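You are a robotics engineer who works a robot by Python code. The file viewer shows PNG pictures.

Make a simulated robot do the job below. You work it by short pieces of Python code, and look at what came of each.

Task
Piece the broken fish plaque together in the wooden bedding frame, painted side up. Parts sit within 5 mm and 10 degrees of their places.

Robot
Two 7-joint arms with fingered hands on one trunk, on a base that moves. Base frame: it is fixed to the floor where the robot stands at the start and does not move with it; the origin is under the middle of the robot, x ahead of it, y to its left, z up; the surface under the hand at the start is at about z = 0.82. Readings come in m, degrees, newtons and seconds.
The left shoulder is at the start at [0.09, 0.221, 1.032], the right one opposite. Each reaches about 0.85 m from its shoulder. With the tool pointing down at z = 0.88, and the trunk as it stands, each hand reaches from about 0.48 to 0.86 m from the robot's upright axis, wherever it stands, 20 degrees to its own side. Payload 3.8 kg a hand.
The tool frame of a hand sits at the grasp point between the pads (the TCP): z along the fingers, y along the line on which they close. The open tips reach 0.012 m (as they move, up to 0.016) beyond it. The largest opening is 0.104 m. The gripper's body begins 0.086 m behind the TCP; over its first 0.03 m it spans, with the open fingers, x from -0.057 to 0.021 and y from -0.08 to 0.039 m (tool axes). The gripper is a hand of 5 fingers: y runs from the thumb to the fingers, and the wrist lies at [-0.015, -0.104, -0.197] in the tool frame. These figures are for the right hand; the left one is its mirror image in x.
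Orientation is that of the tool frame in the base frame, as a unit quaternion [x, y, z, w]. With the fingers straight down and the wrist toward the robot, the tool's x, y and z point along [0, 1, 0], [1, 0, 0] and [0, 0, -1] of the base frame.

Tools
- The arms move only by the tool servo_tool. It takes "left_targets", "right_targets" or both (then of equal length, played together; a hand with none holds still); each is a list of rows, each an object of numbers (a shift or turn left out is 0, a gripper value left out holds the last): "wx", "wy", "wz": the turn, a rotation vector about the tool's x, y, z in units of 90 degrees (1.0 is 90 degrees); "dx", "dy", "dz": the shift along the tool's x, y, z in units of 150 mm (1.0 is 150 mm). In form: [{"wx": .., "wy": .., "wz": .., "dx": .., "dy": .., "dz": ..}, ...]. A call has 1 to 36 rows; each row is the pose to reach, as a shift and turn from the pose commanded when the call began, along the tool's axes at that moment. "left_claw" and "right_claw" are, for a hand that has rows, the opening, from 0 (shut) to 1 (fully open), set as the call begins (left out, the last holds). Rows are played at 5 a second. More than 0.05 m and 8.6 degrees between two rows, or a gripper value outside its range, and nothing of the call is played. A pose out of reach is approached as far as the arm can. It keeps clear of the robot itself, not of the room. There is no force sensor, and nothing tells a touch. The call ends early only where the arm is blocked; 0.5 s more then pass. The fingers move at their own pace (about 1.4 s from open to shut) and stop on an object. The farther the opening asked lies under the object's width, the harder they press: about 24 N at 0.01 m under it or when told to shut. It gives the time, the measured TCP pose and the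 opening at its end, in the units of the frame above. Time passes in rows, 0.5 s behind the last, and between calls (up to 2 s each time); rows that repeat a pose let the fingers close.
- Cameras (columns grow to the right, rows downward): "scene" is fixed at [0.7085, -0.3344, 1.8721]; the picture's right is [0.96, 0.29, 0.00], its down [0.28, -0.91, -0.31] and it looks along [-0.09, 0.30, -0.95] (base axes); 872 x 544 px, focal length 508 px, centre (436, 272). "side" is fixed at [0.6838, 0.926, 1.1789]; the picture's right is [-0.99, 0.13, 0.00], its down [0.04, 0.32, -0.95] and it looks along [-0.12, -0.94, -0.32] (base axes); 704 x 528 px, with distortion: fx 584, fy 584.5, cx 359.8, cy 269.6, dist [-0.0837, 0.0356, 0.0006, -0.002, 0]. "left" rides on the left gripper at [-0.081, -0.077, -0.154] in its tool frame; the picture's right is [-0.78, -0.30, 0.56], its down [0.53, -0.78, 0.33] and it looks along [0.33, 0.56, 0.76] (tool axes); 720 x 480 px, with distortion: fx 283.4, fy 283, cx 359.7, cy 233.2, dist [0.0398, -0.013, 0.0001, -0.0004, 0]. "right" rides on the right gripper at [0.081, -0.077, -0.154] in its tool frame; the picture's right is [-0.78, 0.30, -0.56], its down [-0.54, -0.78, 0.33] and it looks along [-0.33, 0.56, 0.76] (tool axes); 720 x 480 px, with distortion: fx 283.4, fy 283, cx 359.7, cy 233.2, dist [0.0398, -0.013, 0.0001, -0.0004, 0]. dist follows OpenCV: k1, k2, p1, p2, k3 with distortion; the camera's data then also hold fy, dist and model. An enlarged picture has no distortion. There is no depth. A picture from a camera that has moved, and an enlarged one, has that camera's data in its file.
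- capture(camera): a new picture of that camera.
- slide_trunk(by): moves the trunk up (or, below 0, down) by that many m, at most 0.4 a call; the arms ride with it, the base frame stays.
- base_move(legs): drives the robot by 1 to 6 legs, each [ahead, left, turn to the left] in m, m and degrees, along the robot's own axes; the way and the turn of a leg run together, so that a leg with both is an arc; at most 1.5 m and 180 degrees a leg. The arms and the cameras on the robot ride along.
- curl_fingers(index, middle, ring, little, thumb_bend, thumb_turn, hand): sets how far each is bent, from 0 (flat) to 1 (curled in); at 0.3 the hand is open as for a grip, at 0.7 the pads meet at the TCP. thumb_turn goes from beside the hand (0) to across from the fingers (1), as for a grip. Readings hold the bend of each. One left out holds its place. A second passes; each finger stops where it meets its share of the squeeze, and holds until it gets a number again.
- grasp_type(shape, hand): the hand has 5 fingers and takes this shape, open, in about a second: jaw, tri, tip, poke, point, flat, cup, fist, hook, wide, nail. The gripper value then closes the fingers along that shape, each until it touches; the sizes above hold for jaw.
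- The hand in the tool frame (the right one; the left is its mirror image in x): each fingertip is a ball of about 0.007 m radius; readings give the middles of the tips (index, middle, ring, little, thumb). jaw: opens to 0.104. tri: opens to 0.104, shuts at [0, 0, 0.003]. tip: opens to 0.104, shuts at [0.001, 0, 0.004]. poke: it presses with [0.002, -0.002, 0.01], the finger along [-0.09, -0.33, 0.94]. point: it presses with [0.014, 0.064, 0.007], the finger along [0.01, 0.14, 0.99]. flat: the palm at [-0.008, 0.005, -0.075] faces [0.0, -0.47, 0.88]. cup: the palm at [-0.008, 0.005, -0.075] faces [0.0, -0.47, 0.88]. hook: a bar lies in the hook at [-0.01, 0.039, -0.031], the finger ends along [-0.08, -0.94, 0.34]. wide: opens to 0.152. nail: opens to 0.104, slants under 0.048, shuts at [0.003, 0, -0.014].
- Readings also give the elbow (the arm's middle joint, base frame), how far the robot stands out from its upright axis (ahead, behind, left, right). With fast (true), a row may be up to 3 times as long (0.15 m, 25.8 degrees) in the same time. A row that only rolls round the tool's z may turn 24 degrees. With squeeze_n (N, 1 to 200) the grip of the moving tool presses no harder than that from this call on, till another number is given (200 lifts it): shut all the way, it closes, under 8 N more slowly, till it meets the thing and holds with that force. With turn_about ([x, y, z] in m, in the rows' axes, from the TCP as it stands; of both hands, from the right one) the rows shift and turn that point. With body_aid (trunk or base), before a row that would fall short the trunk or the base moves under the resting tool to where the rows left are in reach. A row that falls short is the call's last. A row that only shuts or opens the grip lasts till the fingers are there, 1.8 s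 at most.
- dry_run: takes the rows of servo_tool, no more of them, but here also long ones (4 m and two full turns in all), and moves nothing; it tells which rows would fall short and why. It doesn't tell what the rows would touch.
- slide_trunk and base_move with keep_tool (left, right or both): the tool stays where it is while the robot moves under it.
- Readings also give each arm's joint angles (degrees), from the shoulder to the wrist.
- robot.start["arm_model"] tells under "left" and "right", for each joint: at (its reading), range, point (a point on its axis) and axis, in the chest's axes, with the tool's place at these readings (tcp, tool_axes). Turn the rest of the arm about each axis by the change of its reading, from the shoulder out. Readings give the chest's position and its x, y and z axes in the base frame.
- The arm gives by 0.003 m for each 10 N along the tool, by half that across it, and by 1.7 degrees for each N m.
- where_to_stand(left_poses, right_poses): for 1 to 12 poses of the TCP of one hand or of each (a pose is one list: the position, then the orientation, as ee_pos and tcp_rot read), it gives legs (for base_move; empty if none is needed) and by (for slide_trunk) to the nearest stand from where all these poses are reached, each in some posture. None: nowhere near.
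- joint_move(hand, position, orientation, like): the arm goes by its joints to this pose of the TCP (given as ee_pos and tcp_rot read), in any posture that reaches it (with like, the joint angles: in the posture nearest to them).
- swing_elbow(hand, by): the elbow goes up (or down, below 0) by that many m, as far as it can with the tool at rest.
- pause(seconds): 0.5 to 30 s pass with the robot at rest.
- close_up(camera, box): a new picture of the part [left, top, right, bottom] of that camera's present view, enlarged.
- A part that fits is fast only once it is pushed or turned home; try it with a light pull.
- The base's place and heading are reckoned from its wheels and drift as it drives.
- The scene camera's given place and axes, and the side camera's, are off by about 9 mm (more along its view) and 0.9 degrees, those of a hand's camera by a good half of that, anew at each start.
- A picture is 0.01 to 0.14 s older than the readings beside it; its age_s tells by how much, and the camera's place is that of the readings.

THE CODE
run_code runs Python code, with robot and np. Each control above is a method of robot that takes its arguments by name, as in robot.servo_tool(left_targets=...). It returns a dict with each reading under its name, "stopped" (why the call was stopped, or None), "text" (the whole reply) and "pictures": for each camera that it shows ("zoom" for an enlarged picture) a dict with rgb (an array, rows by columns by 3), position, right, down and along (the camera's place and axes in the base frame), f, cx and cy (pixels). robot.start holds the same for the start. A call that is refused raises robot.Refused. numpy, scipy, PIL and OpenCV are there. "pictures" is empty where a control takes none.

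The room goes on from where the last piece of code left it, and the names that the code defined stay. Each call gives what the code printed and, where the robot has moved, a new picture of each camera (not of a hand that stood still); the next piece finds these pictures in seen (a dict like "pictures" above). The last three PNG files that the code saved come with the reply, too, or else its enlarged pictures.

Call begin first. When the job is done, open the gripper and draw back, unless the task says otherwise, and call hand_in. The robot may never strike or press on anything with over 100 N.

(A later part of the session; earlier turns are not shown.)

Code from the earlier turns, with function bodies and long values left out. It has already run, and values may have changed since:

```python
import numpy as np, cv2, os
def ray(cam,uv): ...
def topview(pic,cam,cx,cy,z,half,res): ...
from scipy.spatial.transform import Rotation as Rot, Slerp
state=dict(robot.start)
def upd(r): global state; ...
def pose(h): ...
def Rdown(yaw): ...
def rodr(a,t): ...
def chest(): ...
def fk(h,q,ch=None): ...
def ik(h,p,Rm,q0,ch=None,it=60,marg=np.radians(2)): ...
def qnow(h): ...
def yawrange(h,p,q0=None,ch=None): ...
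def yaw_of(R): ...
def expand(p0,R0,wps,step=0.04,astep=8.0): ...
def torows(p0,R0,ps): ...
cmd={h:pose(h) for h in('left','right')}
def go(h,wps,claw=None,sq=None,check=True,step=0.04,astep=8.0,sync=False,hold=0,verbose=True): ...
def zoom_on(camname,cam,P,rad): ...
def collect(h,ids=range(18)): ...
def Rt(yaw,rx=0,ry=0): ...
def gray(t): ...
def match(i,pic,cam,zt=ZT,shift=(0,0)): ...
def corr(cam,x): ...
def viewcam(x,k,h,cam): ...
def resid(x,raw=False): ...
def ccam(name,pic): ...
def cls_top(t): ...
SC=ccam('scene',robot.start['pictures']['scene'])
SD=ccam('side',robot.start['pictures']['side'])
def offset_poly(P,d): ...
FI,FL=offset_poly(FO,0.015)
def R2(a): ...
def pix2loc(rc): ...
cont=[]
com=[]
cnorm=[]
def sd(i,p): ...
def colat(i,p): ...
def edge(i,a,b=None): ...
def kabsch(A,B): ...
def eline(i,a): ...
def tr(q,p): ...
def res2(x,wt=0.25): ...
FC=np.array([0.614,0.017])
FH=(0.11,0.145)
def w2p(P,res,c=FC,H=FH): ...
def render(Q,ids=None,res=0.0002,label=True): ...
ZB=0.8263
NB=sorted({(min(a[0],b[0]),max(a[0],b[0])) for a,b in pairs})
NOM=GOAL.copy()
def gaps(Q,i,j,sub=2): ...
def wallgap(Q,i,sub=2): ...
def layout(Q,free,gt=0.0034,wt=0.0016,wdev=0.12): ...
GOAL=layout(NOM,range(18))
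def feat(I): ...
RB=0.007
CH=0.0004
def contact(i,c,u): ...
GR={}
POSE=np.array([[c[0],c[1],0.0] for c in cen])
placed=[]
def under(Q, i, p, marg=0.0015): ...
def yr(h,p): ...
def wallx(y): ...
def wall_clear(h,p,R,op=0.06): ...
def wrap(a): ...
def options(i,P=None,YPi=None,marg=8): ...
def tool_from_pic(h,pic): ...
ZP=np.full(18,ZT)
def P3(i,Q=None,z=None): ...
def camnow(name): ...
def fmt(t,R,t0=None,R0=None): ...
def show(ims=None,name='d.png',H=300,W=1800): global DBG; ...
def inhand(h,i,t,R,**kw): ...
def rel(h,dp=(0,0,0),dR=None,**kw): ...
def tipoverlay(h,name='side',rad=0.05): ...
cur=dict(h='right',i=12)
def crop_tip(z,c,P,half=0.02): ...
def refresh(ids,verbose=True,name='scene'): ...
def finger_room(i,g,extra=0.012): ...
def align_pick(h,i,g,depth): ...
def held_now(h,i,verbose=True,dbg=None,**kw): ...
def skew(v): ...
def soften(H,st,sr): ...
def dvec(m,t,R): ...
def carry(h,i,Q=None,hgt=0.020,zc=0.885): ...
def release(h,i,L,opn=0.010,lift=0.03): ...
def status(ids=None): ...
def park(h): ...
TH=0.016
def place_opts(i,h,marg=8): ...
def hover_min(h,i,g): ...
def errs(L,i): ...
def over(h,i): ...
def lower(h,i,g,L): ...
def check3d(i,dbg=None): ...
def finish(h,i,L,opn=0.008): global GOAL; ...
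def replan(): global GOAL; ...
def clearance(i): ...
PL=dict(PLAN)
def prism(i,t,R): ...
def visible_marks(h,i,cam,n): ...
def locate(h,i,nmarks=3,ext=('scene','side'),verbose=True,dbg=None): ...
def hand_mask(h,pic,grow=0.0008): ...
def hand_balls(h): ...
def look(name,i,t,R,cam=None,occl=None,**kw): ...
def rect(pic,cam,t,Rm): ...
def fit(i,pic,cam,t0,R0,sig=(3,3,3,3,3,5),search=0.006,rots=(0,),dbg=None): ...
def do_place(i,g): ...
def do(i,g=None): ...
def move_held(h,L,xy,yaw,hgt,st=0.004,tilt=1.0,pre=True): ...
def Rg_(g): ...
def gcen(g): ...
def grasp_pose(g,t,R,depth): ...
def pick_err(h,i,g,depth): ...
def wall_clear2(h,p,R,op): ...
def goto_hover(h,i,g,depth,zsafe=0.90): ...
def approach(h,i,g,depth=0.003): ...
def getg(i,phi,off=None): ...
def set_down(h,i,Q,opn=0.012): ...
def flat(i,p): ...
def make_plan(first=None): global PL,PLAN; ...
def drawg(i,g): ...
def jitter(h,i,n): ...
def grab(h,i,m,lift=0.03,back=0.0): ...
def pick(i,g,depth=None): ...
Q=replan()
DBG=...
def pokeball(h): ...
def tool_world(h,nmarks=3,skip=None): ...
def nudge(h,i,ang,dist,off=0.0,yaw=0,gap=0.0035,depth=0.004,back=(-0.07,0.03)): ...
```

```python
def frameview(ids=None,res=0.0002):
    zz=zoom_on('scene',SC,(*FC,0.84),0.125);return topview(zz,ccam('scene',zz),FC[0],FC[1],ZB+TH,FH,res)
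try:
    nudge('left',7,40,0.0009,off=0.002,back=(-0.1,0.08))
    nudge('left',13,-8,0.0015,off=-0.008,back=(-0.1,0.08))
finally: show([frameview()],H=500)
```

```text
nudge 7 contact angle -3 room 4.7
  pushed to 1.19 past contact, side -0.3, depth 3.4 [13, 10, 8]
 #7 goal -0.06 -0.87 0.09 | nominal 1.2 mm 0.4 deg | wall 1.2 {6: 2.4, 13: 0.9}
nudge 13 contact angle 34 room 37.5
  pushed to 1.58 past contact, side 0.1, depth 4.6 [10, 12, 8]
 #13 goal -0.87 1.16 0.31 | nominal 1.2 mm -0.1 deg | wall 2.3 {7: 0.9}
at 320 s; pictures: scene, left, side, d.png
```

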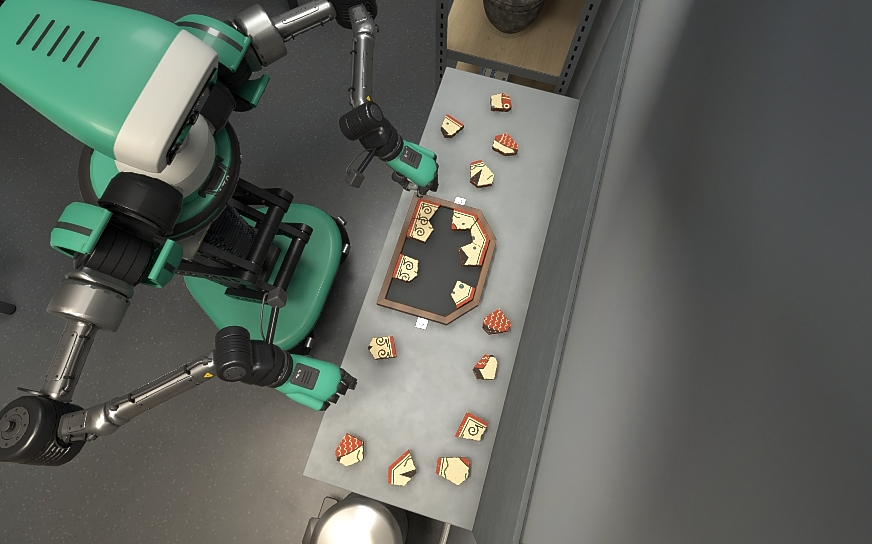

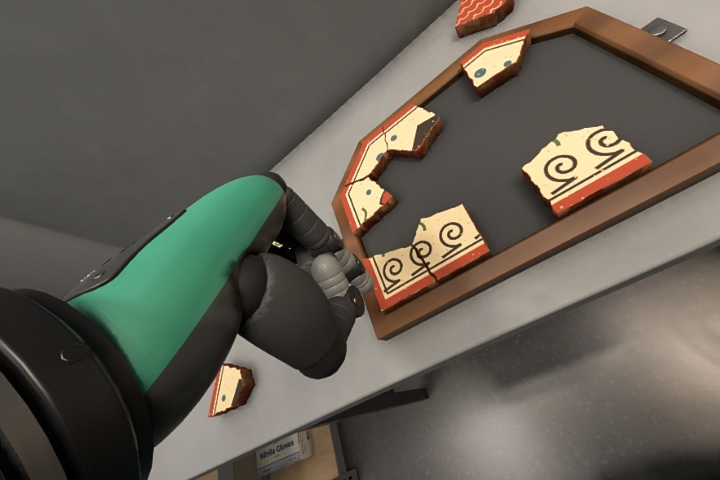

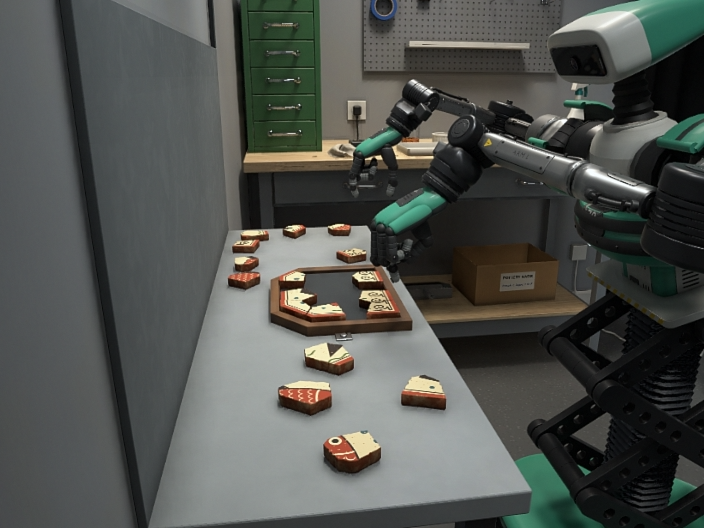

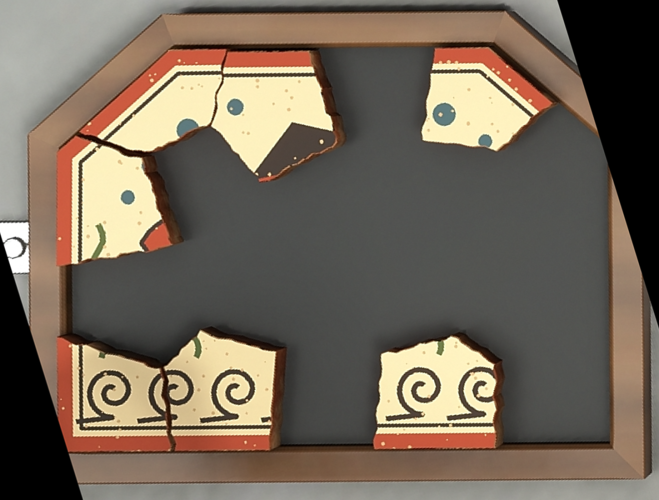

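```python
def pokeball(h): return np.array([0.0015*(1 if h=='right' else -1),0.0048,0.007])
try:
    nudge('left',7,40,0.0011,off=0.002,back=(-0.1,0.08),gap=0.004)
    nudge('left',13,-8,0.0015,off=-0.008,back=(-0.1,0.08),gap=0.004)
finally: show([])
```

```text
nudge 7 contact angle -3 room 4.7
  pushed to 1.11 past contact, side 0.4, depth 3.7 [13, 10, 8]
7 moved [ 0.24  0.43 -0.52]
 #7 goal 0.18 -0.44 -0.43 | nominal 1.6 mm -0.2 deg | wall 0.7 {6: 2.6, 13: 1.1}
nudge 13 contact angle 34 room 38.0
  pushed to 1.77 past contact, side 0.7, depth 4.2 [10, 12, 8]
 #13 goal -0.87 1.16 0.30 | nominal 1.2 mm -0.1 deg | wall 2.3 {7: 1.1}
at 337 s; pictures: scene, side, d.png
```

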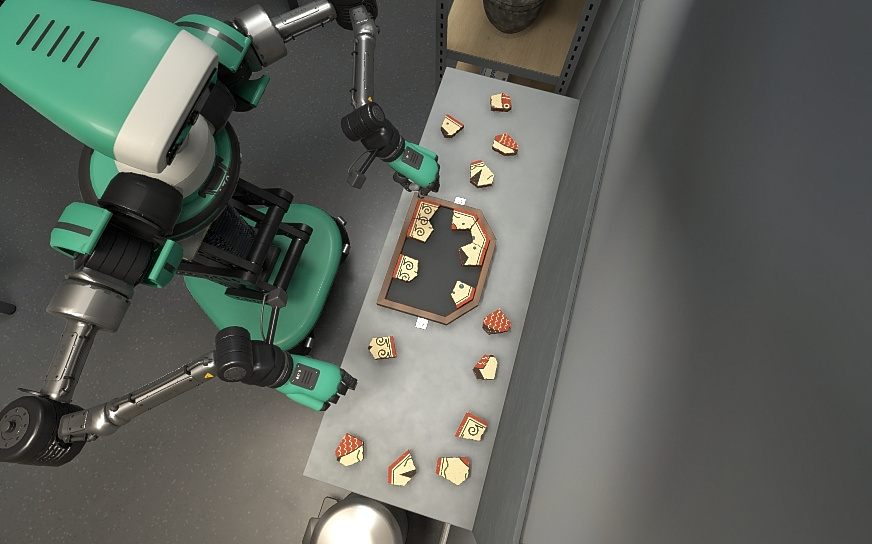

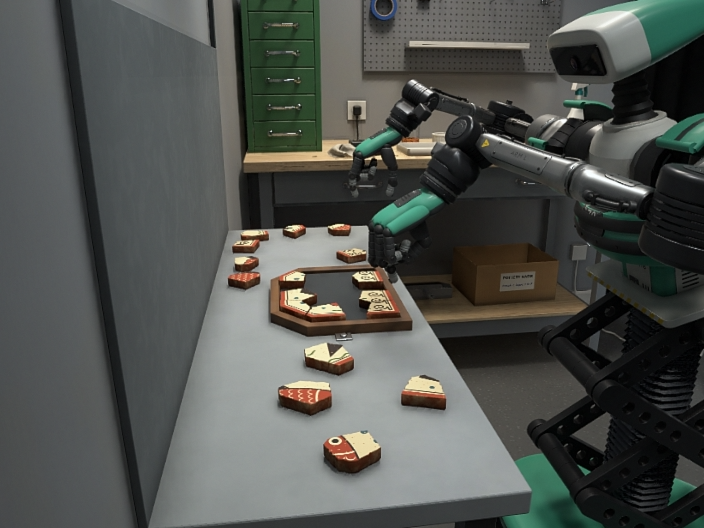

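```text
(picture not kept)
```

```python
try:
    nudge('left',13,0,0.0035,off=-0.004,back=(-0.1,0.08),gap=0.003)
    nudge('left',6,-5,0.0018,off=-0.003,back=(-0.1,0.08),gap=0.003)
    Q=replan();print({(a,b):round(float(gaps(Q,a,b).min()*1000),1) for a,b in NB})
finally: show([])
```

```text
nudge 13 contact angle 31 room 38.5
  pushed to 2.51 past contact, side -0.0, depth 4.3 [10, 12, 8]
 #13 goal -0.68 1.23 0.14 | nominal 1.3 mm -0.2 deg | wall 2.1 {7: 1.1}
nudge 6 contact angle 4 room 14.5
  pushed to 1.59 past contact, side 0.5, depth 4.6 [4, 2, 13]
 #6 goal -0.50 -0.02 -0.64 | nominal 1.6 mm -0.3 deg | wall 0.6 {7: 2.6}
{(0, 3): 2.0, (0, 6): 1.6, (0, 7): 2.6, (0, 13): 1.7, (1, 8): 2.7, (1, 10): 2.6, (1, 11): 2.6, (1, 13): 2.5, (2, 3): 2.1, (2, 4): 2.2, (2, 9): 1.8, (2, 17): 1.9, (3, 8): 2.3, (3, 9): 2.1, (3, 15): 1.7, (3, 17): 2.1, (4, 17): 1.8, (5, 11): 2.4, (5, 12): 2.4, (5, 14): 1.9, (5, 15): 2.1, (5, 16): 1.9, (6, 7): 2.6, (6, 17): 1.4, (7, 13): 1.1, (8, 11): 2.3, (8, 13): 2.0, (8, 15): 2.3, (9, 12): 1.8, (9, 15): 2.4, (10, 11): 1.9, (10, 16): 1.9, (11, 15): 2.0, (11, 16): 2.1, (12, 14): 2.0, (12, 15): 2.1}
at 354 s; pictures: scene, left, side, d.png
```

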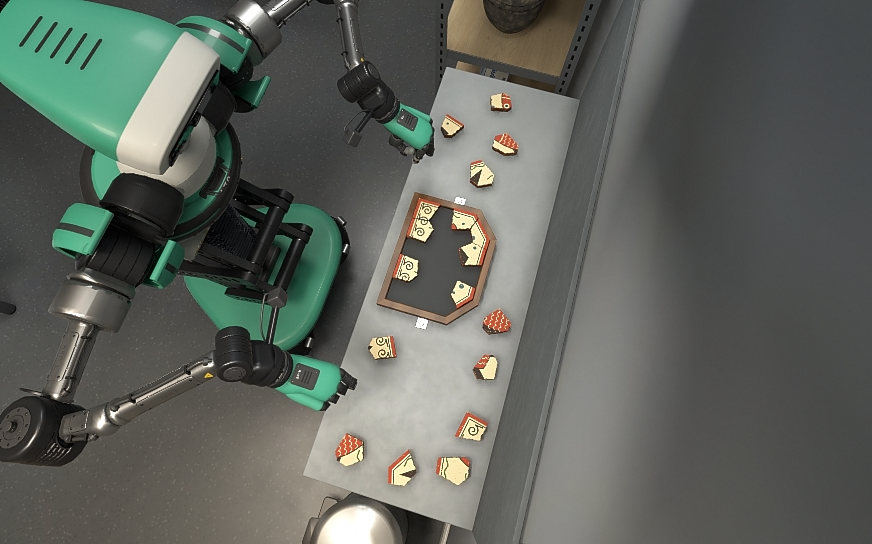

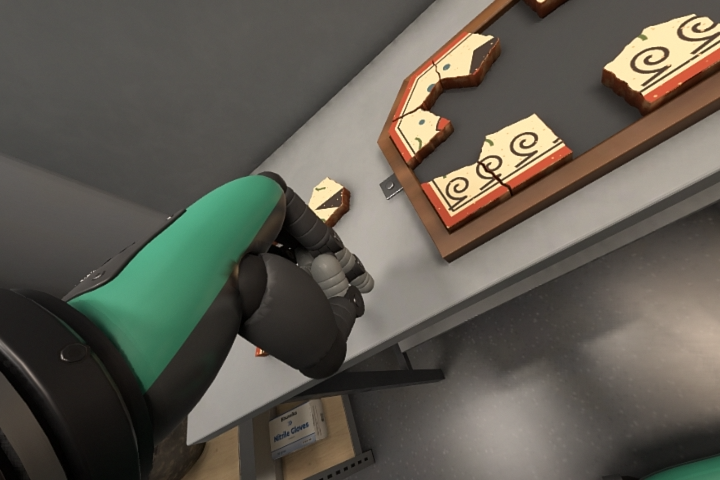

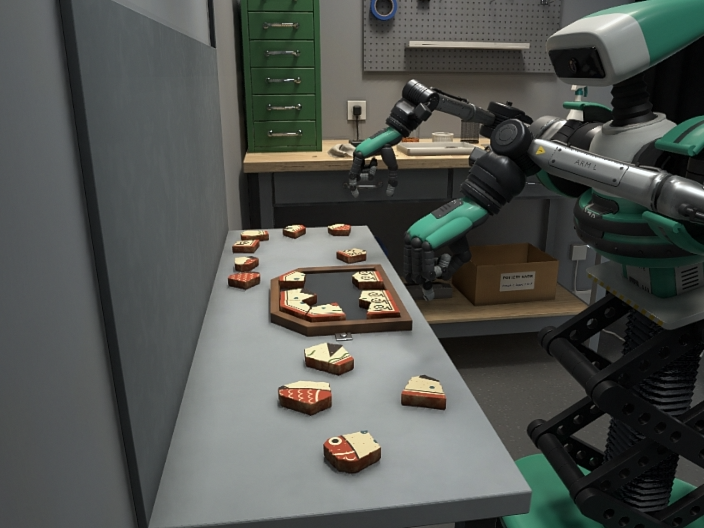

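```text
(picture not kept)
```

```python
def pokeball(h): return np.array([0.0015*(1 if h=='right' else -1),0.0027,0.007])
try:
    nudge('left',13,-15,0.0016,off=0.002,back=(-0.1,0.08),gap=0.005)
    nudge('left',6,-5,0.0009,off=-0.003,back=(-0.1,0.08),gap=0.005)
    Q=replan();print({(a,b):round(float(gaps(Q,a,b).min()*1000),1) for a,b in NB})
finally: show([])
```

```text
nudge 13 contact angle -38 room 26.7
  pushed to 0.69 past contact, side 0.1, depth 4.2 [10, 12, 8]
13 moved [ 0.49 -0.43  0.7 ]
 #13 goal -0.19 0.79 0.84 | nominal 1.1 mm 0.5 deg | wall 1.7 {7: 1.1}
nudge 6 contact angle 4 room 14.3
  pushed to 0.72 past contact, side 0.6, depth 4.3 [4, 2, 7]
6 moved [0.94 0.06 0.1 ]
 #6 goal 0.44 0.04 -0.54 | nominal 1.8 mm -0.2 deg | wall 0.6 {7: 1.8}
{(0, 3): 1.9, (0, 6): 1.7, (0, 7): 2.5, (0, 13): 1.8, (1, 8): 2.9, (1, 10): 2.4, (1, 11): 2.5, (1, 13): 1.9, (2, 3): 2.2, (2, 4): 2.2, (2, 9): 1.8, (2, 17): 2.3, (3, 8): 2.3, (3, 9): 2.1, (3, 15): 1.7, (3, 17): 2.1, (4, 17): 2.2, (5, 11): 2.4, (5, 12): 2.4, (5, 14): 1.9, (5, 15): 2.1, (5, 16): 1.9, (6, 7): 1.8, (6, 17): 1.9, (7, 13): 1.1, (8, 11): 2.3, (8, 13): 2.0, (8, 15): 2.3, (9, 12): 1.8, (9, 15): 2.4, (10, 11): 1.9, (10, 16): 1.9, (11, 15): 2.0, (11, 16): 2.1, (12, 14): 2.0, (12, 15): 2.1}
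at 372 s; pictures: scene, side, d.png
```

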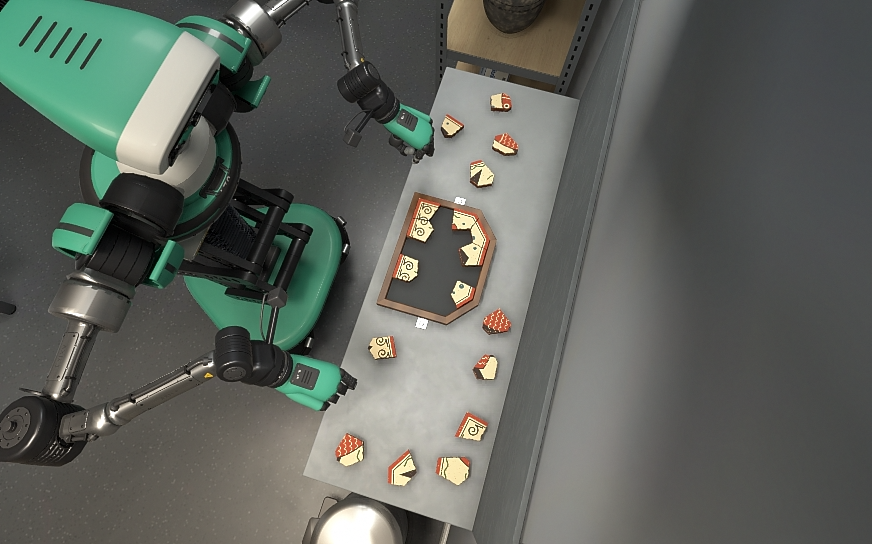

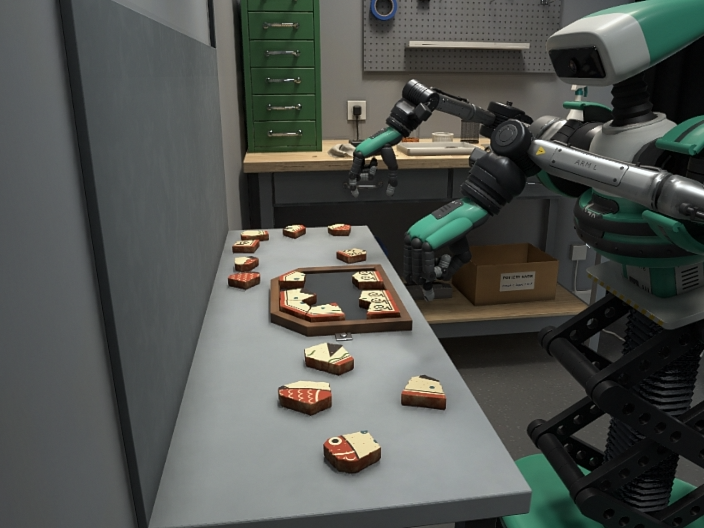

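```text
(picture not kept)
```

```python
try:
    go('left',[((0.52,0.25,0.93),Rdown(0))],verbose=False)
    upd(robot.grasp_type(shape='tip',hand='left'))
    i=0;g=dict(PL[0],depth=0.001);h='left';cur.update(i=i,g=g,h=h);clearance(i)
    m=pick(i,g);assert m['cc']>0.97 and m['t'][2]>ZP[i]+0.02
    L=over(h,i);print(hover_min(h,i,g))
finally: show(DBG[-6:])
```

```text
plan #0: wall 30.0 {6: 1.7, 7: 2.5, 13: 1.8} off nominal [-0.1  0.8 -0.8]
finger room mm 50, panel 44.3
 pick: cc 0.998 vis 0.98 to go mm [ -3.    0.2 -20.1] deg [-0.1  0.   0. ]
 pick: cc 0.997 vis 0.95 to go mm [ 0.1 -0.  -0.5] deg [-0. -0.  0.]
 closed: d mm [-0.45  0.83  0.02] deg [-0.05  0.08 -0.69] cc 0.995
 lifted: d mm [0.14 0.01 0.13] deg [ 0.11  0.14 -0.16] cc 0.995 z 0.8635
 at: dx 0.09 dy 0.36 h 22.07 | tilt -1.5 -0.0 yaw -0.99 | sd [0.06 0.06 0.12] k [-1.1 -0.5  0.4] hand cc0.999 6:0.6 2:0.3 4:0.6 scene:0.4
 at: dx 0.50 dy 1.01 h 18.55 | tilt -0.2 -0.1 yaw -0.18 | sd [0.07 0.06 0.12] k [ 0.1 -0.7  0.3] hand cc0.999 6:0.5 2:0.3 4:0.5 scene:0.5
 at: dx -0.15 dy 0.56 h 17.89 | tilt -0.1 -0.1 yaw -0.19 | sd [0.06 0.06 0.11] k [-0.4 -0.7 -1.1] hand cc0.999 6:0.6 2:0.6 4:1.0 scene:0.4 side:0.7
 at: dx -0.43 dy 0.25 h 18.47 | tilt -0.2 -0.1 yaw -0.17 | sd [0.07 0.06 0.12] k [ 0.7  0.3 -0.2] hand cc0.999 6:0.4 2:0.5 4:0.5 scene:0.5
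0.008711219842362741
at 394 s; pictures: scene, left, side, d.png
```

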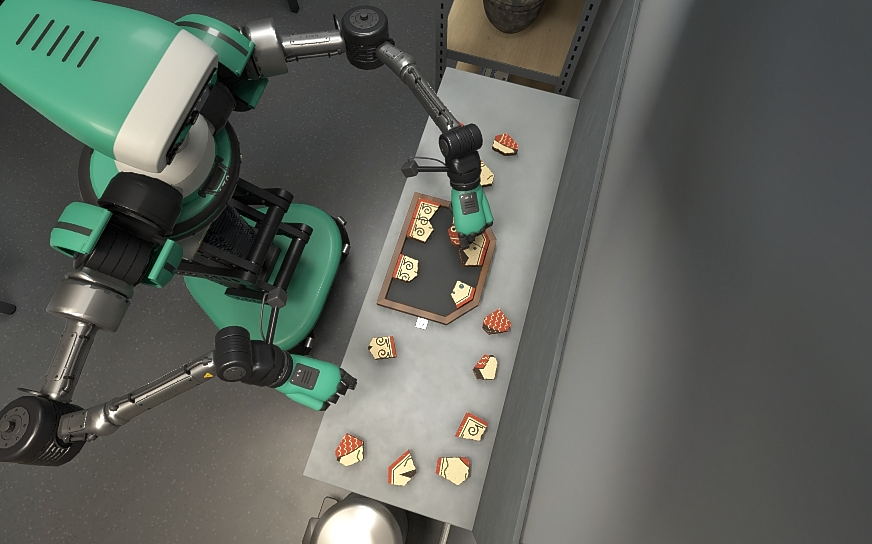

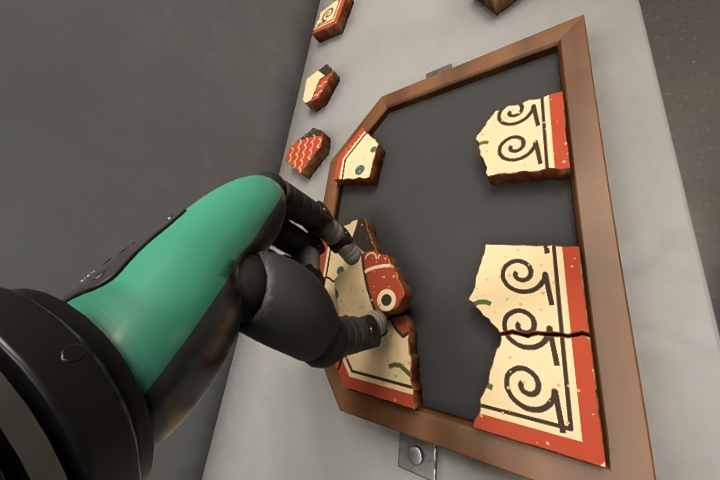

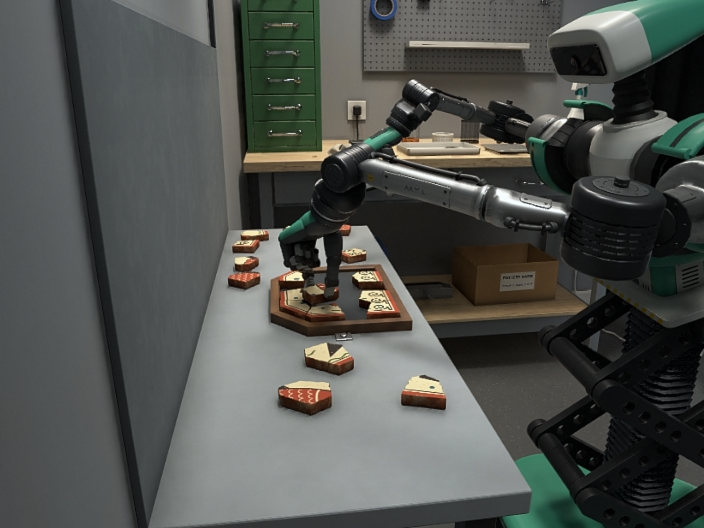

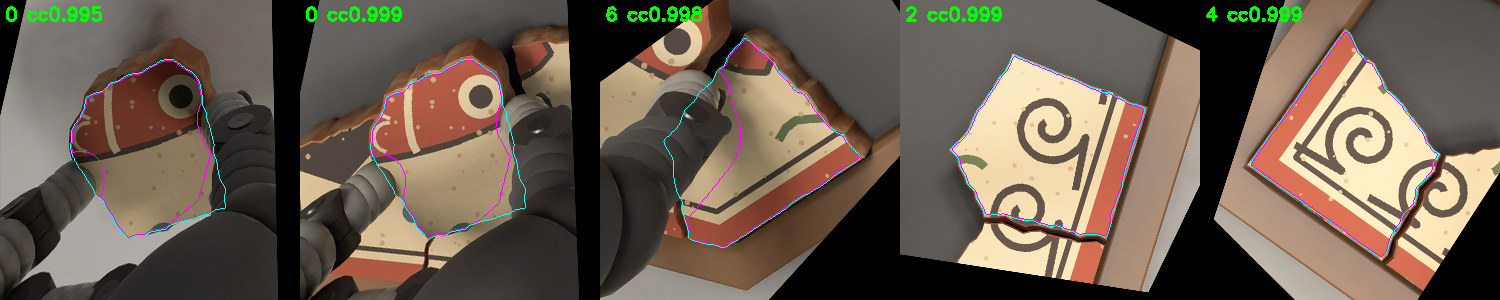

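```python
try:
    L,ok=lower(h,i,g,L);print(ok)
    if ok:
        rel(h,(0,0,-0.0015),st=0.001,hold=3,verbose=False,check=False);L=locate(h,i)
        finish(h,i,L,opn=0.006)
finally: show(DBG[-2:])
```

```text
hover needed 8.7
 at: dx 0.47 dy -0.37 h 13.81 | tilt 0.3 -0.3 yaw 3.44 | sd [0.07 0.06 0.13] k [-0.4  0.7 -0.8] hand cc0.999 6:0.9 2:0.5 4:0.7 scene:0.6
 caught? turned in hand 3.6
False
at 396 s; pictures: scene, left, side, d.png
```

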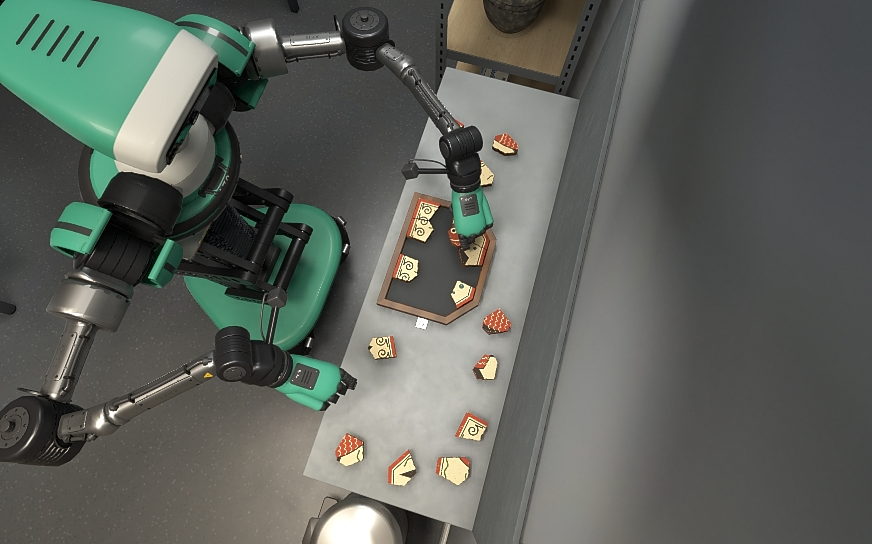

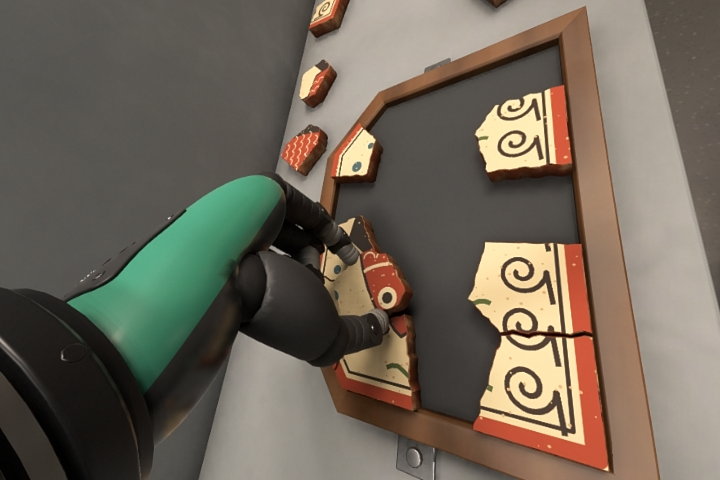

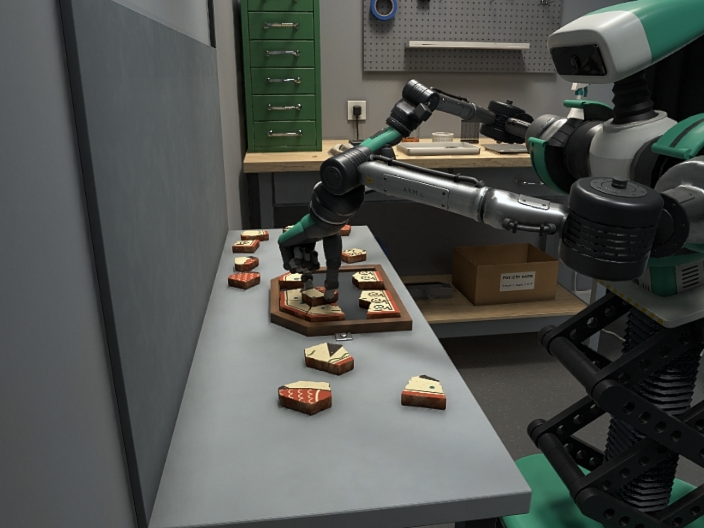

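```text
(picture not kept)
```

```python
try:
    L=locate(h,i);print(state['left_fingertips'],state['left_bend'])
    for j in(13,7,6):
        mm=look('scene',j,*P3(j),sig=(2,2,.01,.01,.01,3),dbg=DBG);print(j,None if mm is None else (fmt(mm['t'],mm['R'],*P3(j)),round(mm['cc'],3),round(mm['vis'],2)))
    move_held(h,L,GOAL[i][:2],GOAL[i][2],0.0135,st=0.002,tilt=0.5);L=locate(h,i);print(state['left_fingertips'],state['left_bend'])
    move_held(h,L,GOAL[i][:2],GOAL[i][2],0.0115,st=0.002,tilt=0.5);L=locate(h,i)
finally: show(DBG[-3:])
```

```text
at: dx 0.47 dy -0.37 h 13.80 | tilt 0.3 -0.3 yaw 3.44 | sd [0.07 0.06 0.13] k [-0.4  0.7 -0.8] hand cc0.999 6:0.9 2:0.6 4:0.6 scene:0.5
[[0.0004, 0.0241, 0.004], [0.0088, -0.0023, -0.0579], [0.0249, -0.004, -0.0659], [0.0364, -0.0054, -0.0706], [-0.0011, -0.0257, 0.0037]] [0.56, 1.0, 1.0, 1.0, 0.56, 1.0]
13 ('d mm [ 0.01 -0.03  0.  ] deg [-0.   -0.   -0.04]', np.float64(0.997), np.float64(0.9))
7 ('d mm [ 0.04  0.   -0.  ] deg [-0.   -0.   -0.04]', np.float64(0.994), np.float64(0.43))
6 None
 at: dx 0.34 dy -0.59 h 13.27 | tilt 0.3 -0.5 yaw -1.91 | sd [0.17 0.1  0.26] k [1.1 1.2 0.7] hand cc0.999 6:0.4 2:0.5 4:0.6
[[-0.0007, 0.0238, 0.0037], [0.0088, -0.0023, -0.0579], [0.0249, -0.004, -0.0659], [0.0364, -0.0054, -0.0706], [0.0001, -0.0254, 0.0031]] [0.56, 1.0, 1.0, 1.0, 0.56, 1.0]
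 at: dx 0.22 dy 0.32 h 11.67 | tilt 0.4 -0.3 yaw -0.38 | sd [0.07 0.06 0.13] k [-0.2 -0.6  1.3] hand cc0.999 6:0.5 2:0.5 4:0.4 scene:0.3
at 398 s; pictures: scene, side, d.png
```

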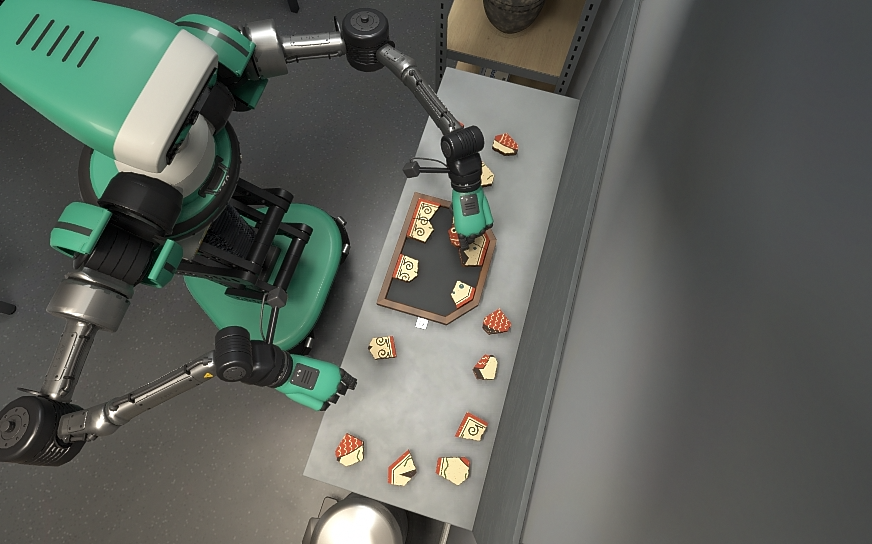

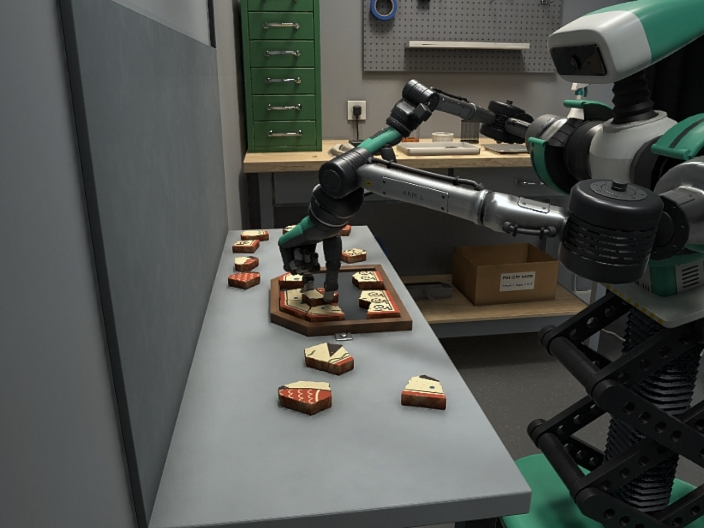

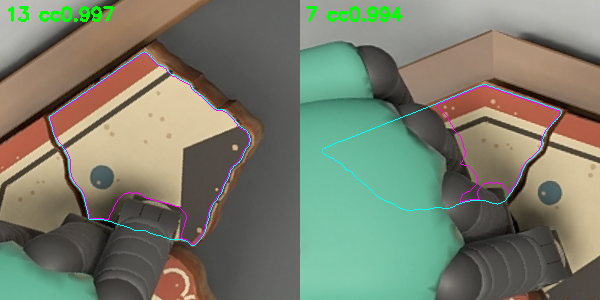

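```python
try:
    move_held(h,L,GOAL[i][:2],GOAL[i][2],0.009,st=0.002,tilt=0.5);L=locate(h,i)
    rel(h,(0,0,-0.0015),st=0.001,hold=3,verbose=False,check=False);L=locate(h,i)
    assert errs(L,i)<0.002 and L['t'][2]<ZB+TH+0.011
    finish(h,i,L,opn=0.006)
finally: show(DBG[-2:])
```

```text
at: dx -0.06 dy 0.10 h 8.89 | tilt 0.4 -0.4 yaw -0.37 | sd [0.07 0.06 0.13] k [ 0.6 -0.4 -0.3] hand cc0.999 6:0.9 2:0.5 4:0.7 scene:0.3
 at: dx 0.18 dy 0.04 h 8.56 | tilt 0.0 -0.6 yaw -0.47 | sd [0.07 0.06 0.13] k [ 1.  -0.6  1. ] hand cc0.999 6:0.6 2:0.5 4:0.7 scene:0.4
 #0 height 0.03 mm tilt 0.0 0.0
0 moved [-0.99 -0.79 -1.9 ]
 #0 goal -0.80 -0.74 -2.37 | nominal 0.9 mm -3.1 deg | wall 30.8 {6: 2.2, 7: 3.0, 13: 1.4}
at 405 s; pictures: scene, left, side, d.png
```

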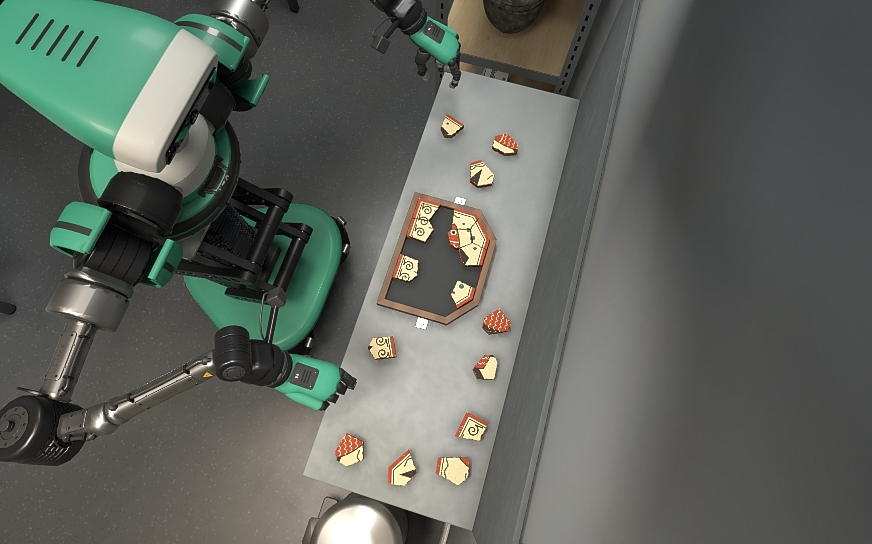

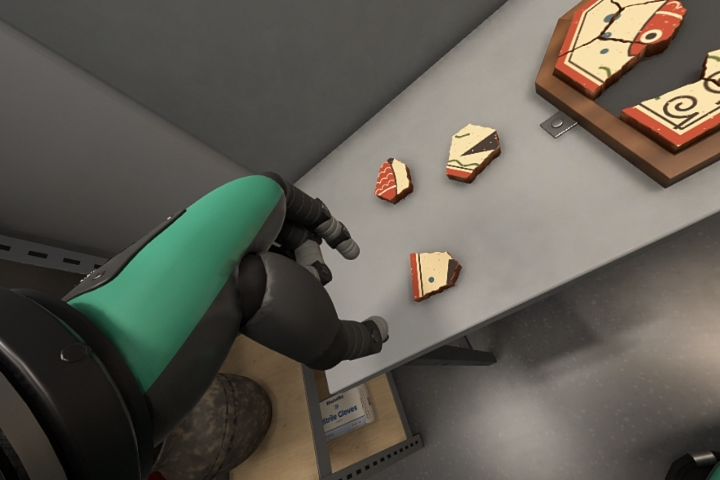

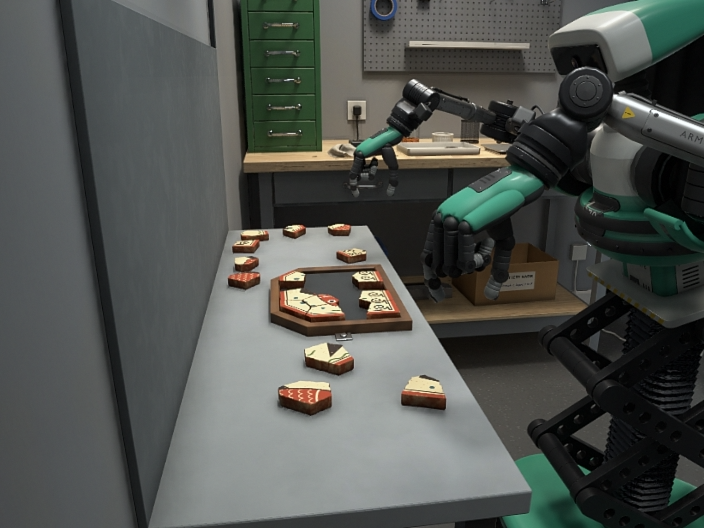

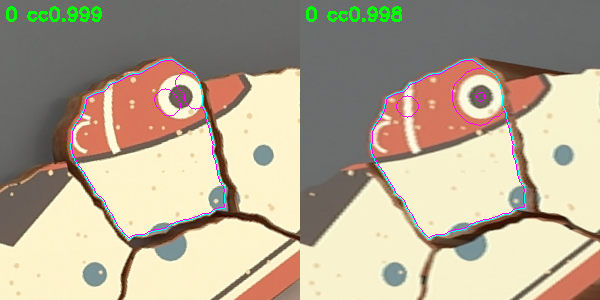

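```python
def nudge2(h,i,tgt,yaw=None,gap=0.005,depth=0.004,back=None,maxoff=0.014,comp=0.0,ang=None):
    c0=tr(POSE[i],com[i]);d=tr(tgt,com[i])-c0;dth=np.radians(wrap(tgt[2]-POSE[i][2]));n=np.linalg.norm(d)
    u=d/n if ang is None else np.array([np.cos(np.radians(ang)),np.sin(np.radians(ang))]);v=np.array([-u[1],u[0]]);Ri=R2(POSE[i][2])
    off=np.clip(-dth*0.017**2/max(n,0.0004),-maxoff,maxoff)
    # the shard's edge point on the line of force, and its normal
    Pw=tr(POSE[i],cont[i]);Nw=cnorm[i]@Ri.T;k=np.argmin(np.abs((Pw-c0)@v-off)+10*((Pw-c0)@u>0))
    nn=Nw[np.arange(k-6,k+7)%len(Pw)].mean(0);nn/=np.linalg.norm(nn)
    pl,_=contact(i,cont[i][k]-Ri.T@nn*0.01,Ri.T@nn);P=tr(POSE[i],pl);mv=tr(tgt,cont[i][k])-Pw[k];S0=P+nn*gap
    room=min([sd(j,((q-POSE[j][:2])@R2(POSE[j][2]))[None])[0]-RB for j in placed if j!=i for q in(S0,P)]+[S0@n_-d_-RB for n_,d_ in FL])
    a=np.degrees(np.arctan2(-nn[1],-nn[0]));yaw=a if yaw is None else yaw
    print('nudge',i,'off %.1f normal %.0f force %.0f travel'%(off*1e3,a,np.degrees(np.arctan2(u[1],u[0]))),np.round(mv*1e3,1),'room %.1f'%(room*1e3));assert room>0.002
    R=Rdown(yaw);b=R.apply(pokeball(h));z=ZP[i]-depth
    p,R0=cmd[h];zs=0.875;wps=[(np.r_[p[:2],max(p[2],zs)],R0,0.015)] if p[2]<zs-0.002 else []
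    go(h,wps+[(np.r_[S0,zs]-b*[1,1,0],R,0.03)]*2+[(np.r_[S0,ZP[i]+0.013]-b,R,0.008)],hold=2,verbose=False)
    def where():
        p,R,us=tool_world(h,skip=i);return p+R.apply(pokeball(h)),us
    q,us=where();e=np.r_[S0,z]-q;assert np.hypot(e[0],e[1])<0.004
    p,R=cmd[h];go(h,[(p+[e[0],e[1],0],R)]*2+[(p+e,R,0.004)],hold=2,verbose=False)
    q,us=where();p,R=cmd[h];e=P-nn*comp-q[:2];go(h,[(p+np.r_[e,0],R,0.001),(p+np.r_[e+mv,0],R,0.001)],hold=2,verbose=False)
    q,us=where();e=P-nn*comp+mv-q[:2];print('  finger short by',np.round(e*1e3,1),us)
    if -e@nn>0.0005: rel(h,np.r_[e,0],st=0.001,hold=2,verbose=False)
    go(h,[(p,R,0.002),(p+[0,0,0.03],R,0.008)],verbose=False)
    go(h,[(np.array([0.52,0.20 if h=='left' else -0.2,0.90]),Rdown(0))],hold=1,verbose=False)
    refresh([i]+[j for j in placed if(min(i,j),max(i,j)) in NB]);status([i])
try:
    upd(robot.grasp_type(shape='poke',hand='left'))
    nudge2('left',0,GOAL[0]+[0.0002,0,0.3])
    Q=replan();print({(a,b):round(float(gaps(Q,a,b).min()*1000),1) for a,b in NB if 0 in(a,b) or 8 in(a,b) or 3 in(a,b)})
finally: show([])
```

```text
nudge 0 off -10.8 normal 73 force 37 travel [2.  0.3] room 11.7
  finger short by [-0.2  0.3] [13, 7, 10]
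0 moved [0.7  1.08 0.31]
 #0 goal -0.10 0.34 -2.06 | nominal 1.2 mm -2.8 deg | wall 29.6 {6: 1.3, 7: 2.1, 13: 1.8}
{(0, 3): 1.9, (0, 6): 1.3, (0, 7): 2.1, (0, 13): 1.8, (1, 8): 2.9, (2, 3): 2.2, (3, 8): 2.4, (3, 9): 2.1, (3, 15): 1.8, (3, 17): 2.1, (8, 11): 2.3, (8, 13): 2.0, (8, 15): 2.3}
at 419 s; pictures: scene, left, side, d.png
```

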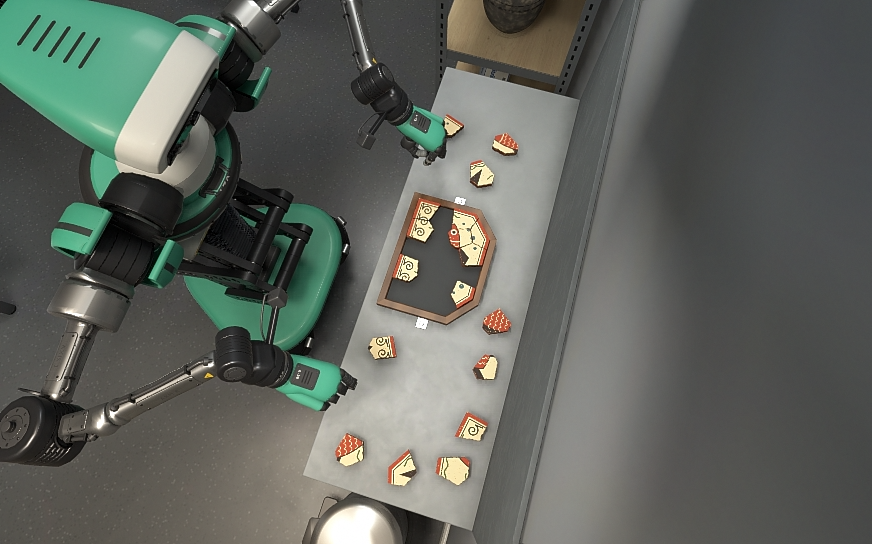

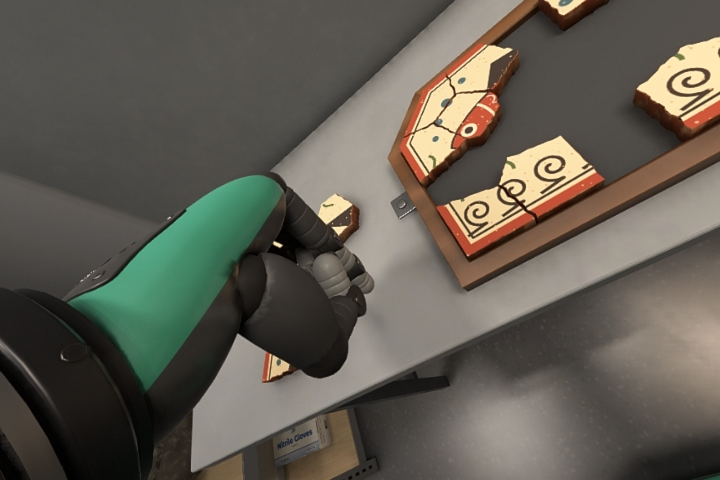

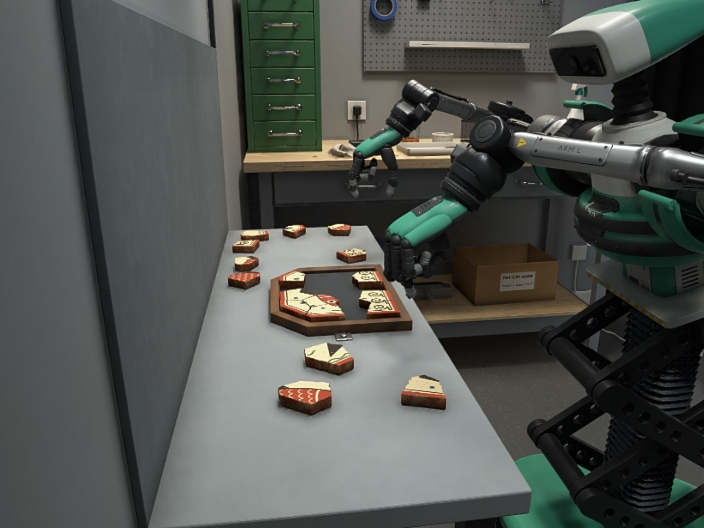

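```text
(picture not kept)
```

```python
NB=sorted((a,b) for a in range(18) for b in range(a+1,18) if gaps(NOM,a,b).min()<0.004)
print(len(NB))
def first_grasp(i,h,marg=6):
    rp=yr(h,POSE[i]);out=[]
    for g in GR[i]:
        yp=wrap(g['phi']+POSE[i][2])
        if not rp[0]+marg<=yp<=rp[1]-marg or abs(yp)>100:continue
        for lean,shift,pen in((0,0,0),(4,-0.002,3),(6,-0.003,6)):
            g2=dict(g,h=h,lean=lean,shift=shift,depth=0.003 if lean==0 else 0.004,u=());pg,Rg=grasp_pose(g2,*P3(i),g2['depth']);wc=wall_clear2(h,pg,Rg,g['w']+0.012)
            if wc>0.0055:
                if finger_room(i,g2)>0.003:out.append(dict(g2,yp=yp,wc=wc,tc=g['cost']+pen))
                break
        if len(out)>25:break
    return min(out,key=lambda g:g['tc'])
def relocate(i,g2,spot,h=None):
    h=h or g2['h'];g=first_grasp(i,h);print('first grip',{k:(round(float(g[k]),3)) for k in('phi','yp','w','ang','off','bulge','lean','wc')})
    th=-(g['phi']+wrap(g2['phi']-g['phi'])/2);th=wrap(th);print('set-down yaw',wrap(g['phi']+th),'re-pick yaw',wrap(g2['phi']+th))
    m=pick(i,g);assert m['cc']>0.97 and m['t'][2]>ZP[i]+0.02
    set_down(h,i,(*spot,th))
def repick(i,g):
    h=g['h'];cur.update(i=i,g=g,h=h);replan();clearance(i)
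    depth=g.get('depth',0.0012 if any(j=='F' or j in placed for j in g['u']) else 0.003)
    m=approach(h,i,g,depth=depth);DBG.clear();m=grab(h,i,m);assert m['cc']>0.97 and m['t'][2]>ZP[i]+0.02
try:
    upd(robot.grasp_type(shape='tip',hand='left'));park('left')
    relocate(8,PL[8],(0.63,-0.28))
finally: show(DBG[-2:])
```

```text
38
first grip {'phi': 30.0, 'yp': 30.0, 'w': 0.052, 'ang': 22.435, 'off': 0.005, 'bulge': 7.933, 'lean': 0.0, 'wc': 0.012}
set-down yaw 76.5 re-pick yaw -76.5
finger room mm 24, panel 11.7
 pick: cc 0.999 vis 0.99 to go mm [ -0.2   1.  -20.4] deg [ 0.3  0.1 -0.3]
 pick: cc 0.998 vis 0.82 to go mm [-0.4 -0.1 -0.2] deg [-0.2  0.   0.2]
 closed: d mm [-1.28 -0.04 -0.41] deg [-0.09  0.01 -0.35] cc 0.999
 lifted: d mm [-0.13 -0.03  0.16] deg [-0.01  0.59 -0.09] cc 0.999 z 0.8632
 set down [ 630.1 -281.5  834.1] rot [ 0.1 -0.1 46.4]
8 moved [ 1.89 -0.76 -0.04]
at 440 s; pictures: scene, right, left, side, d.png
```

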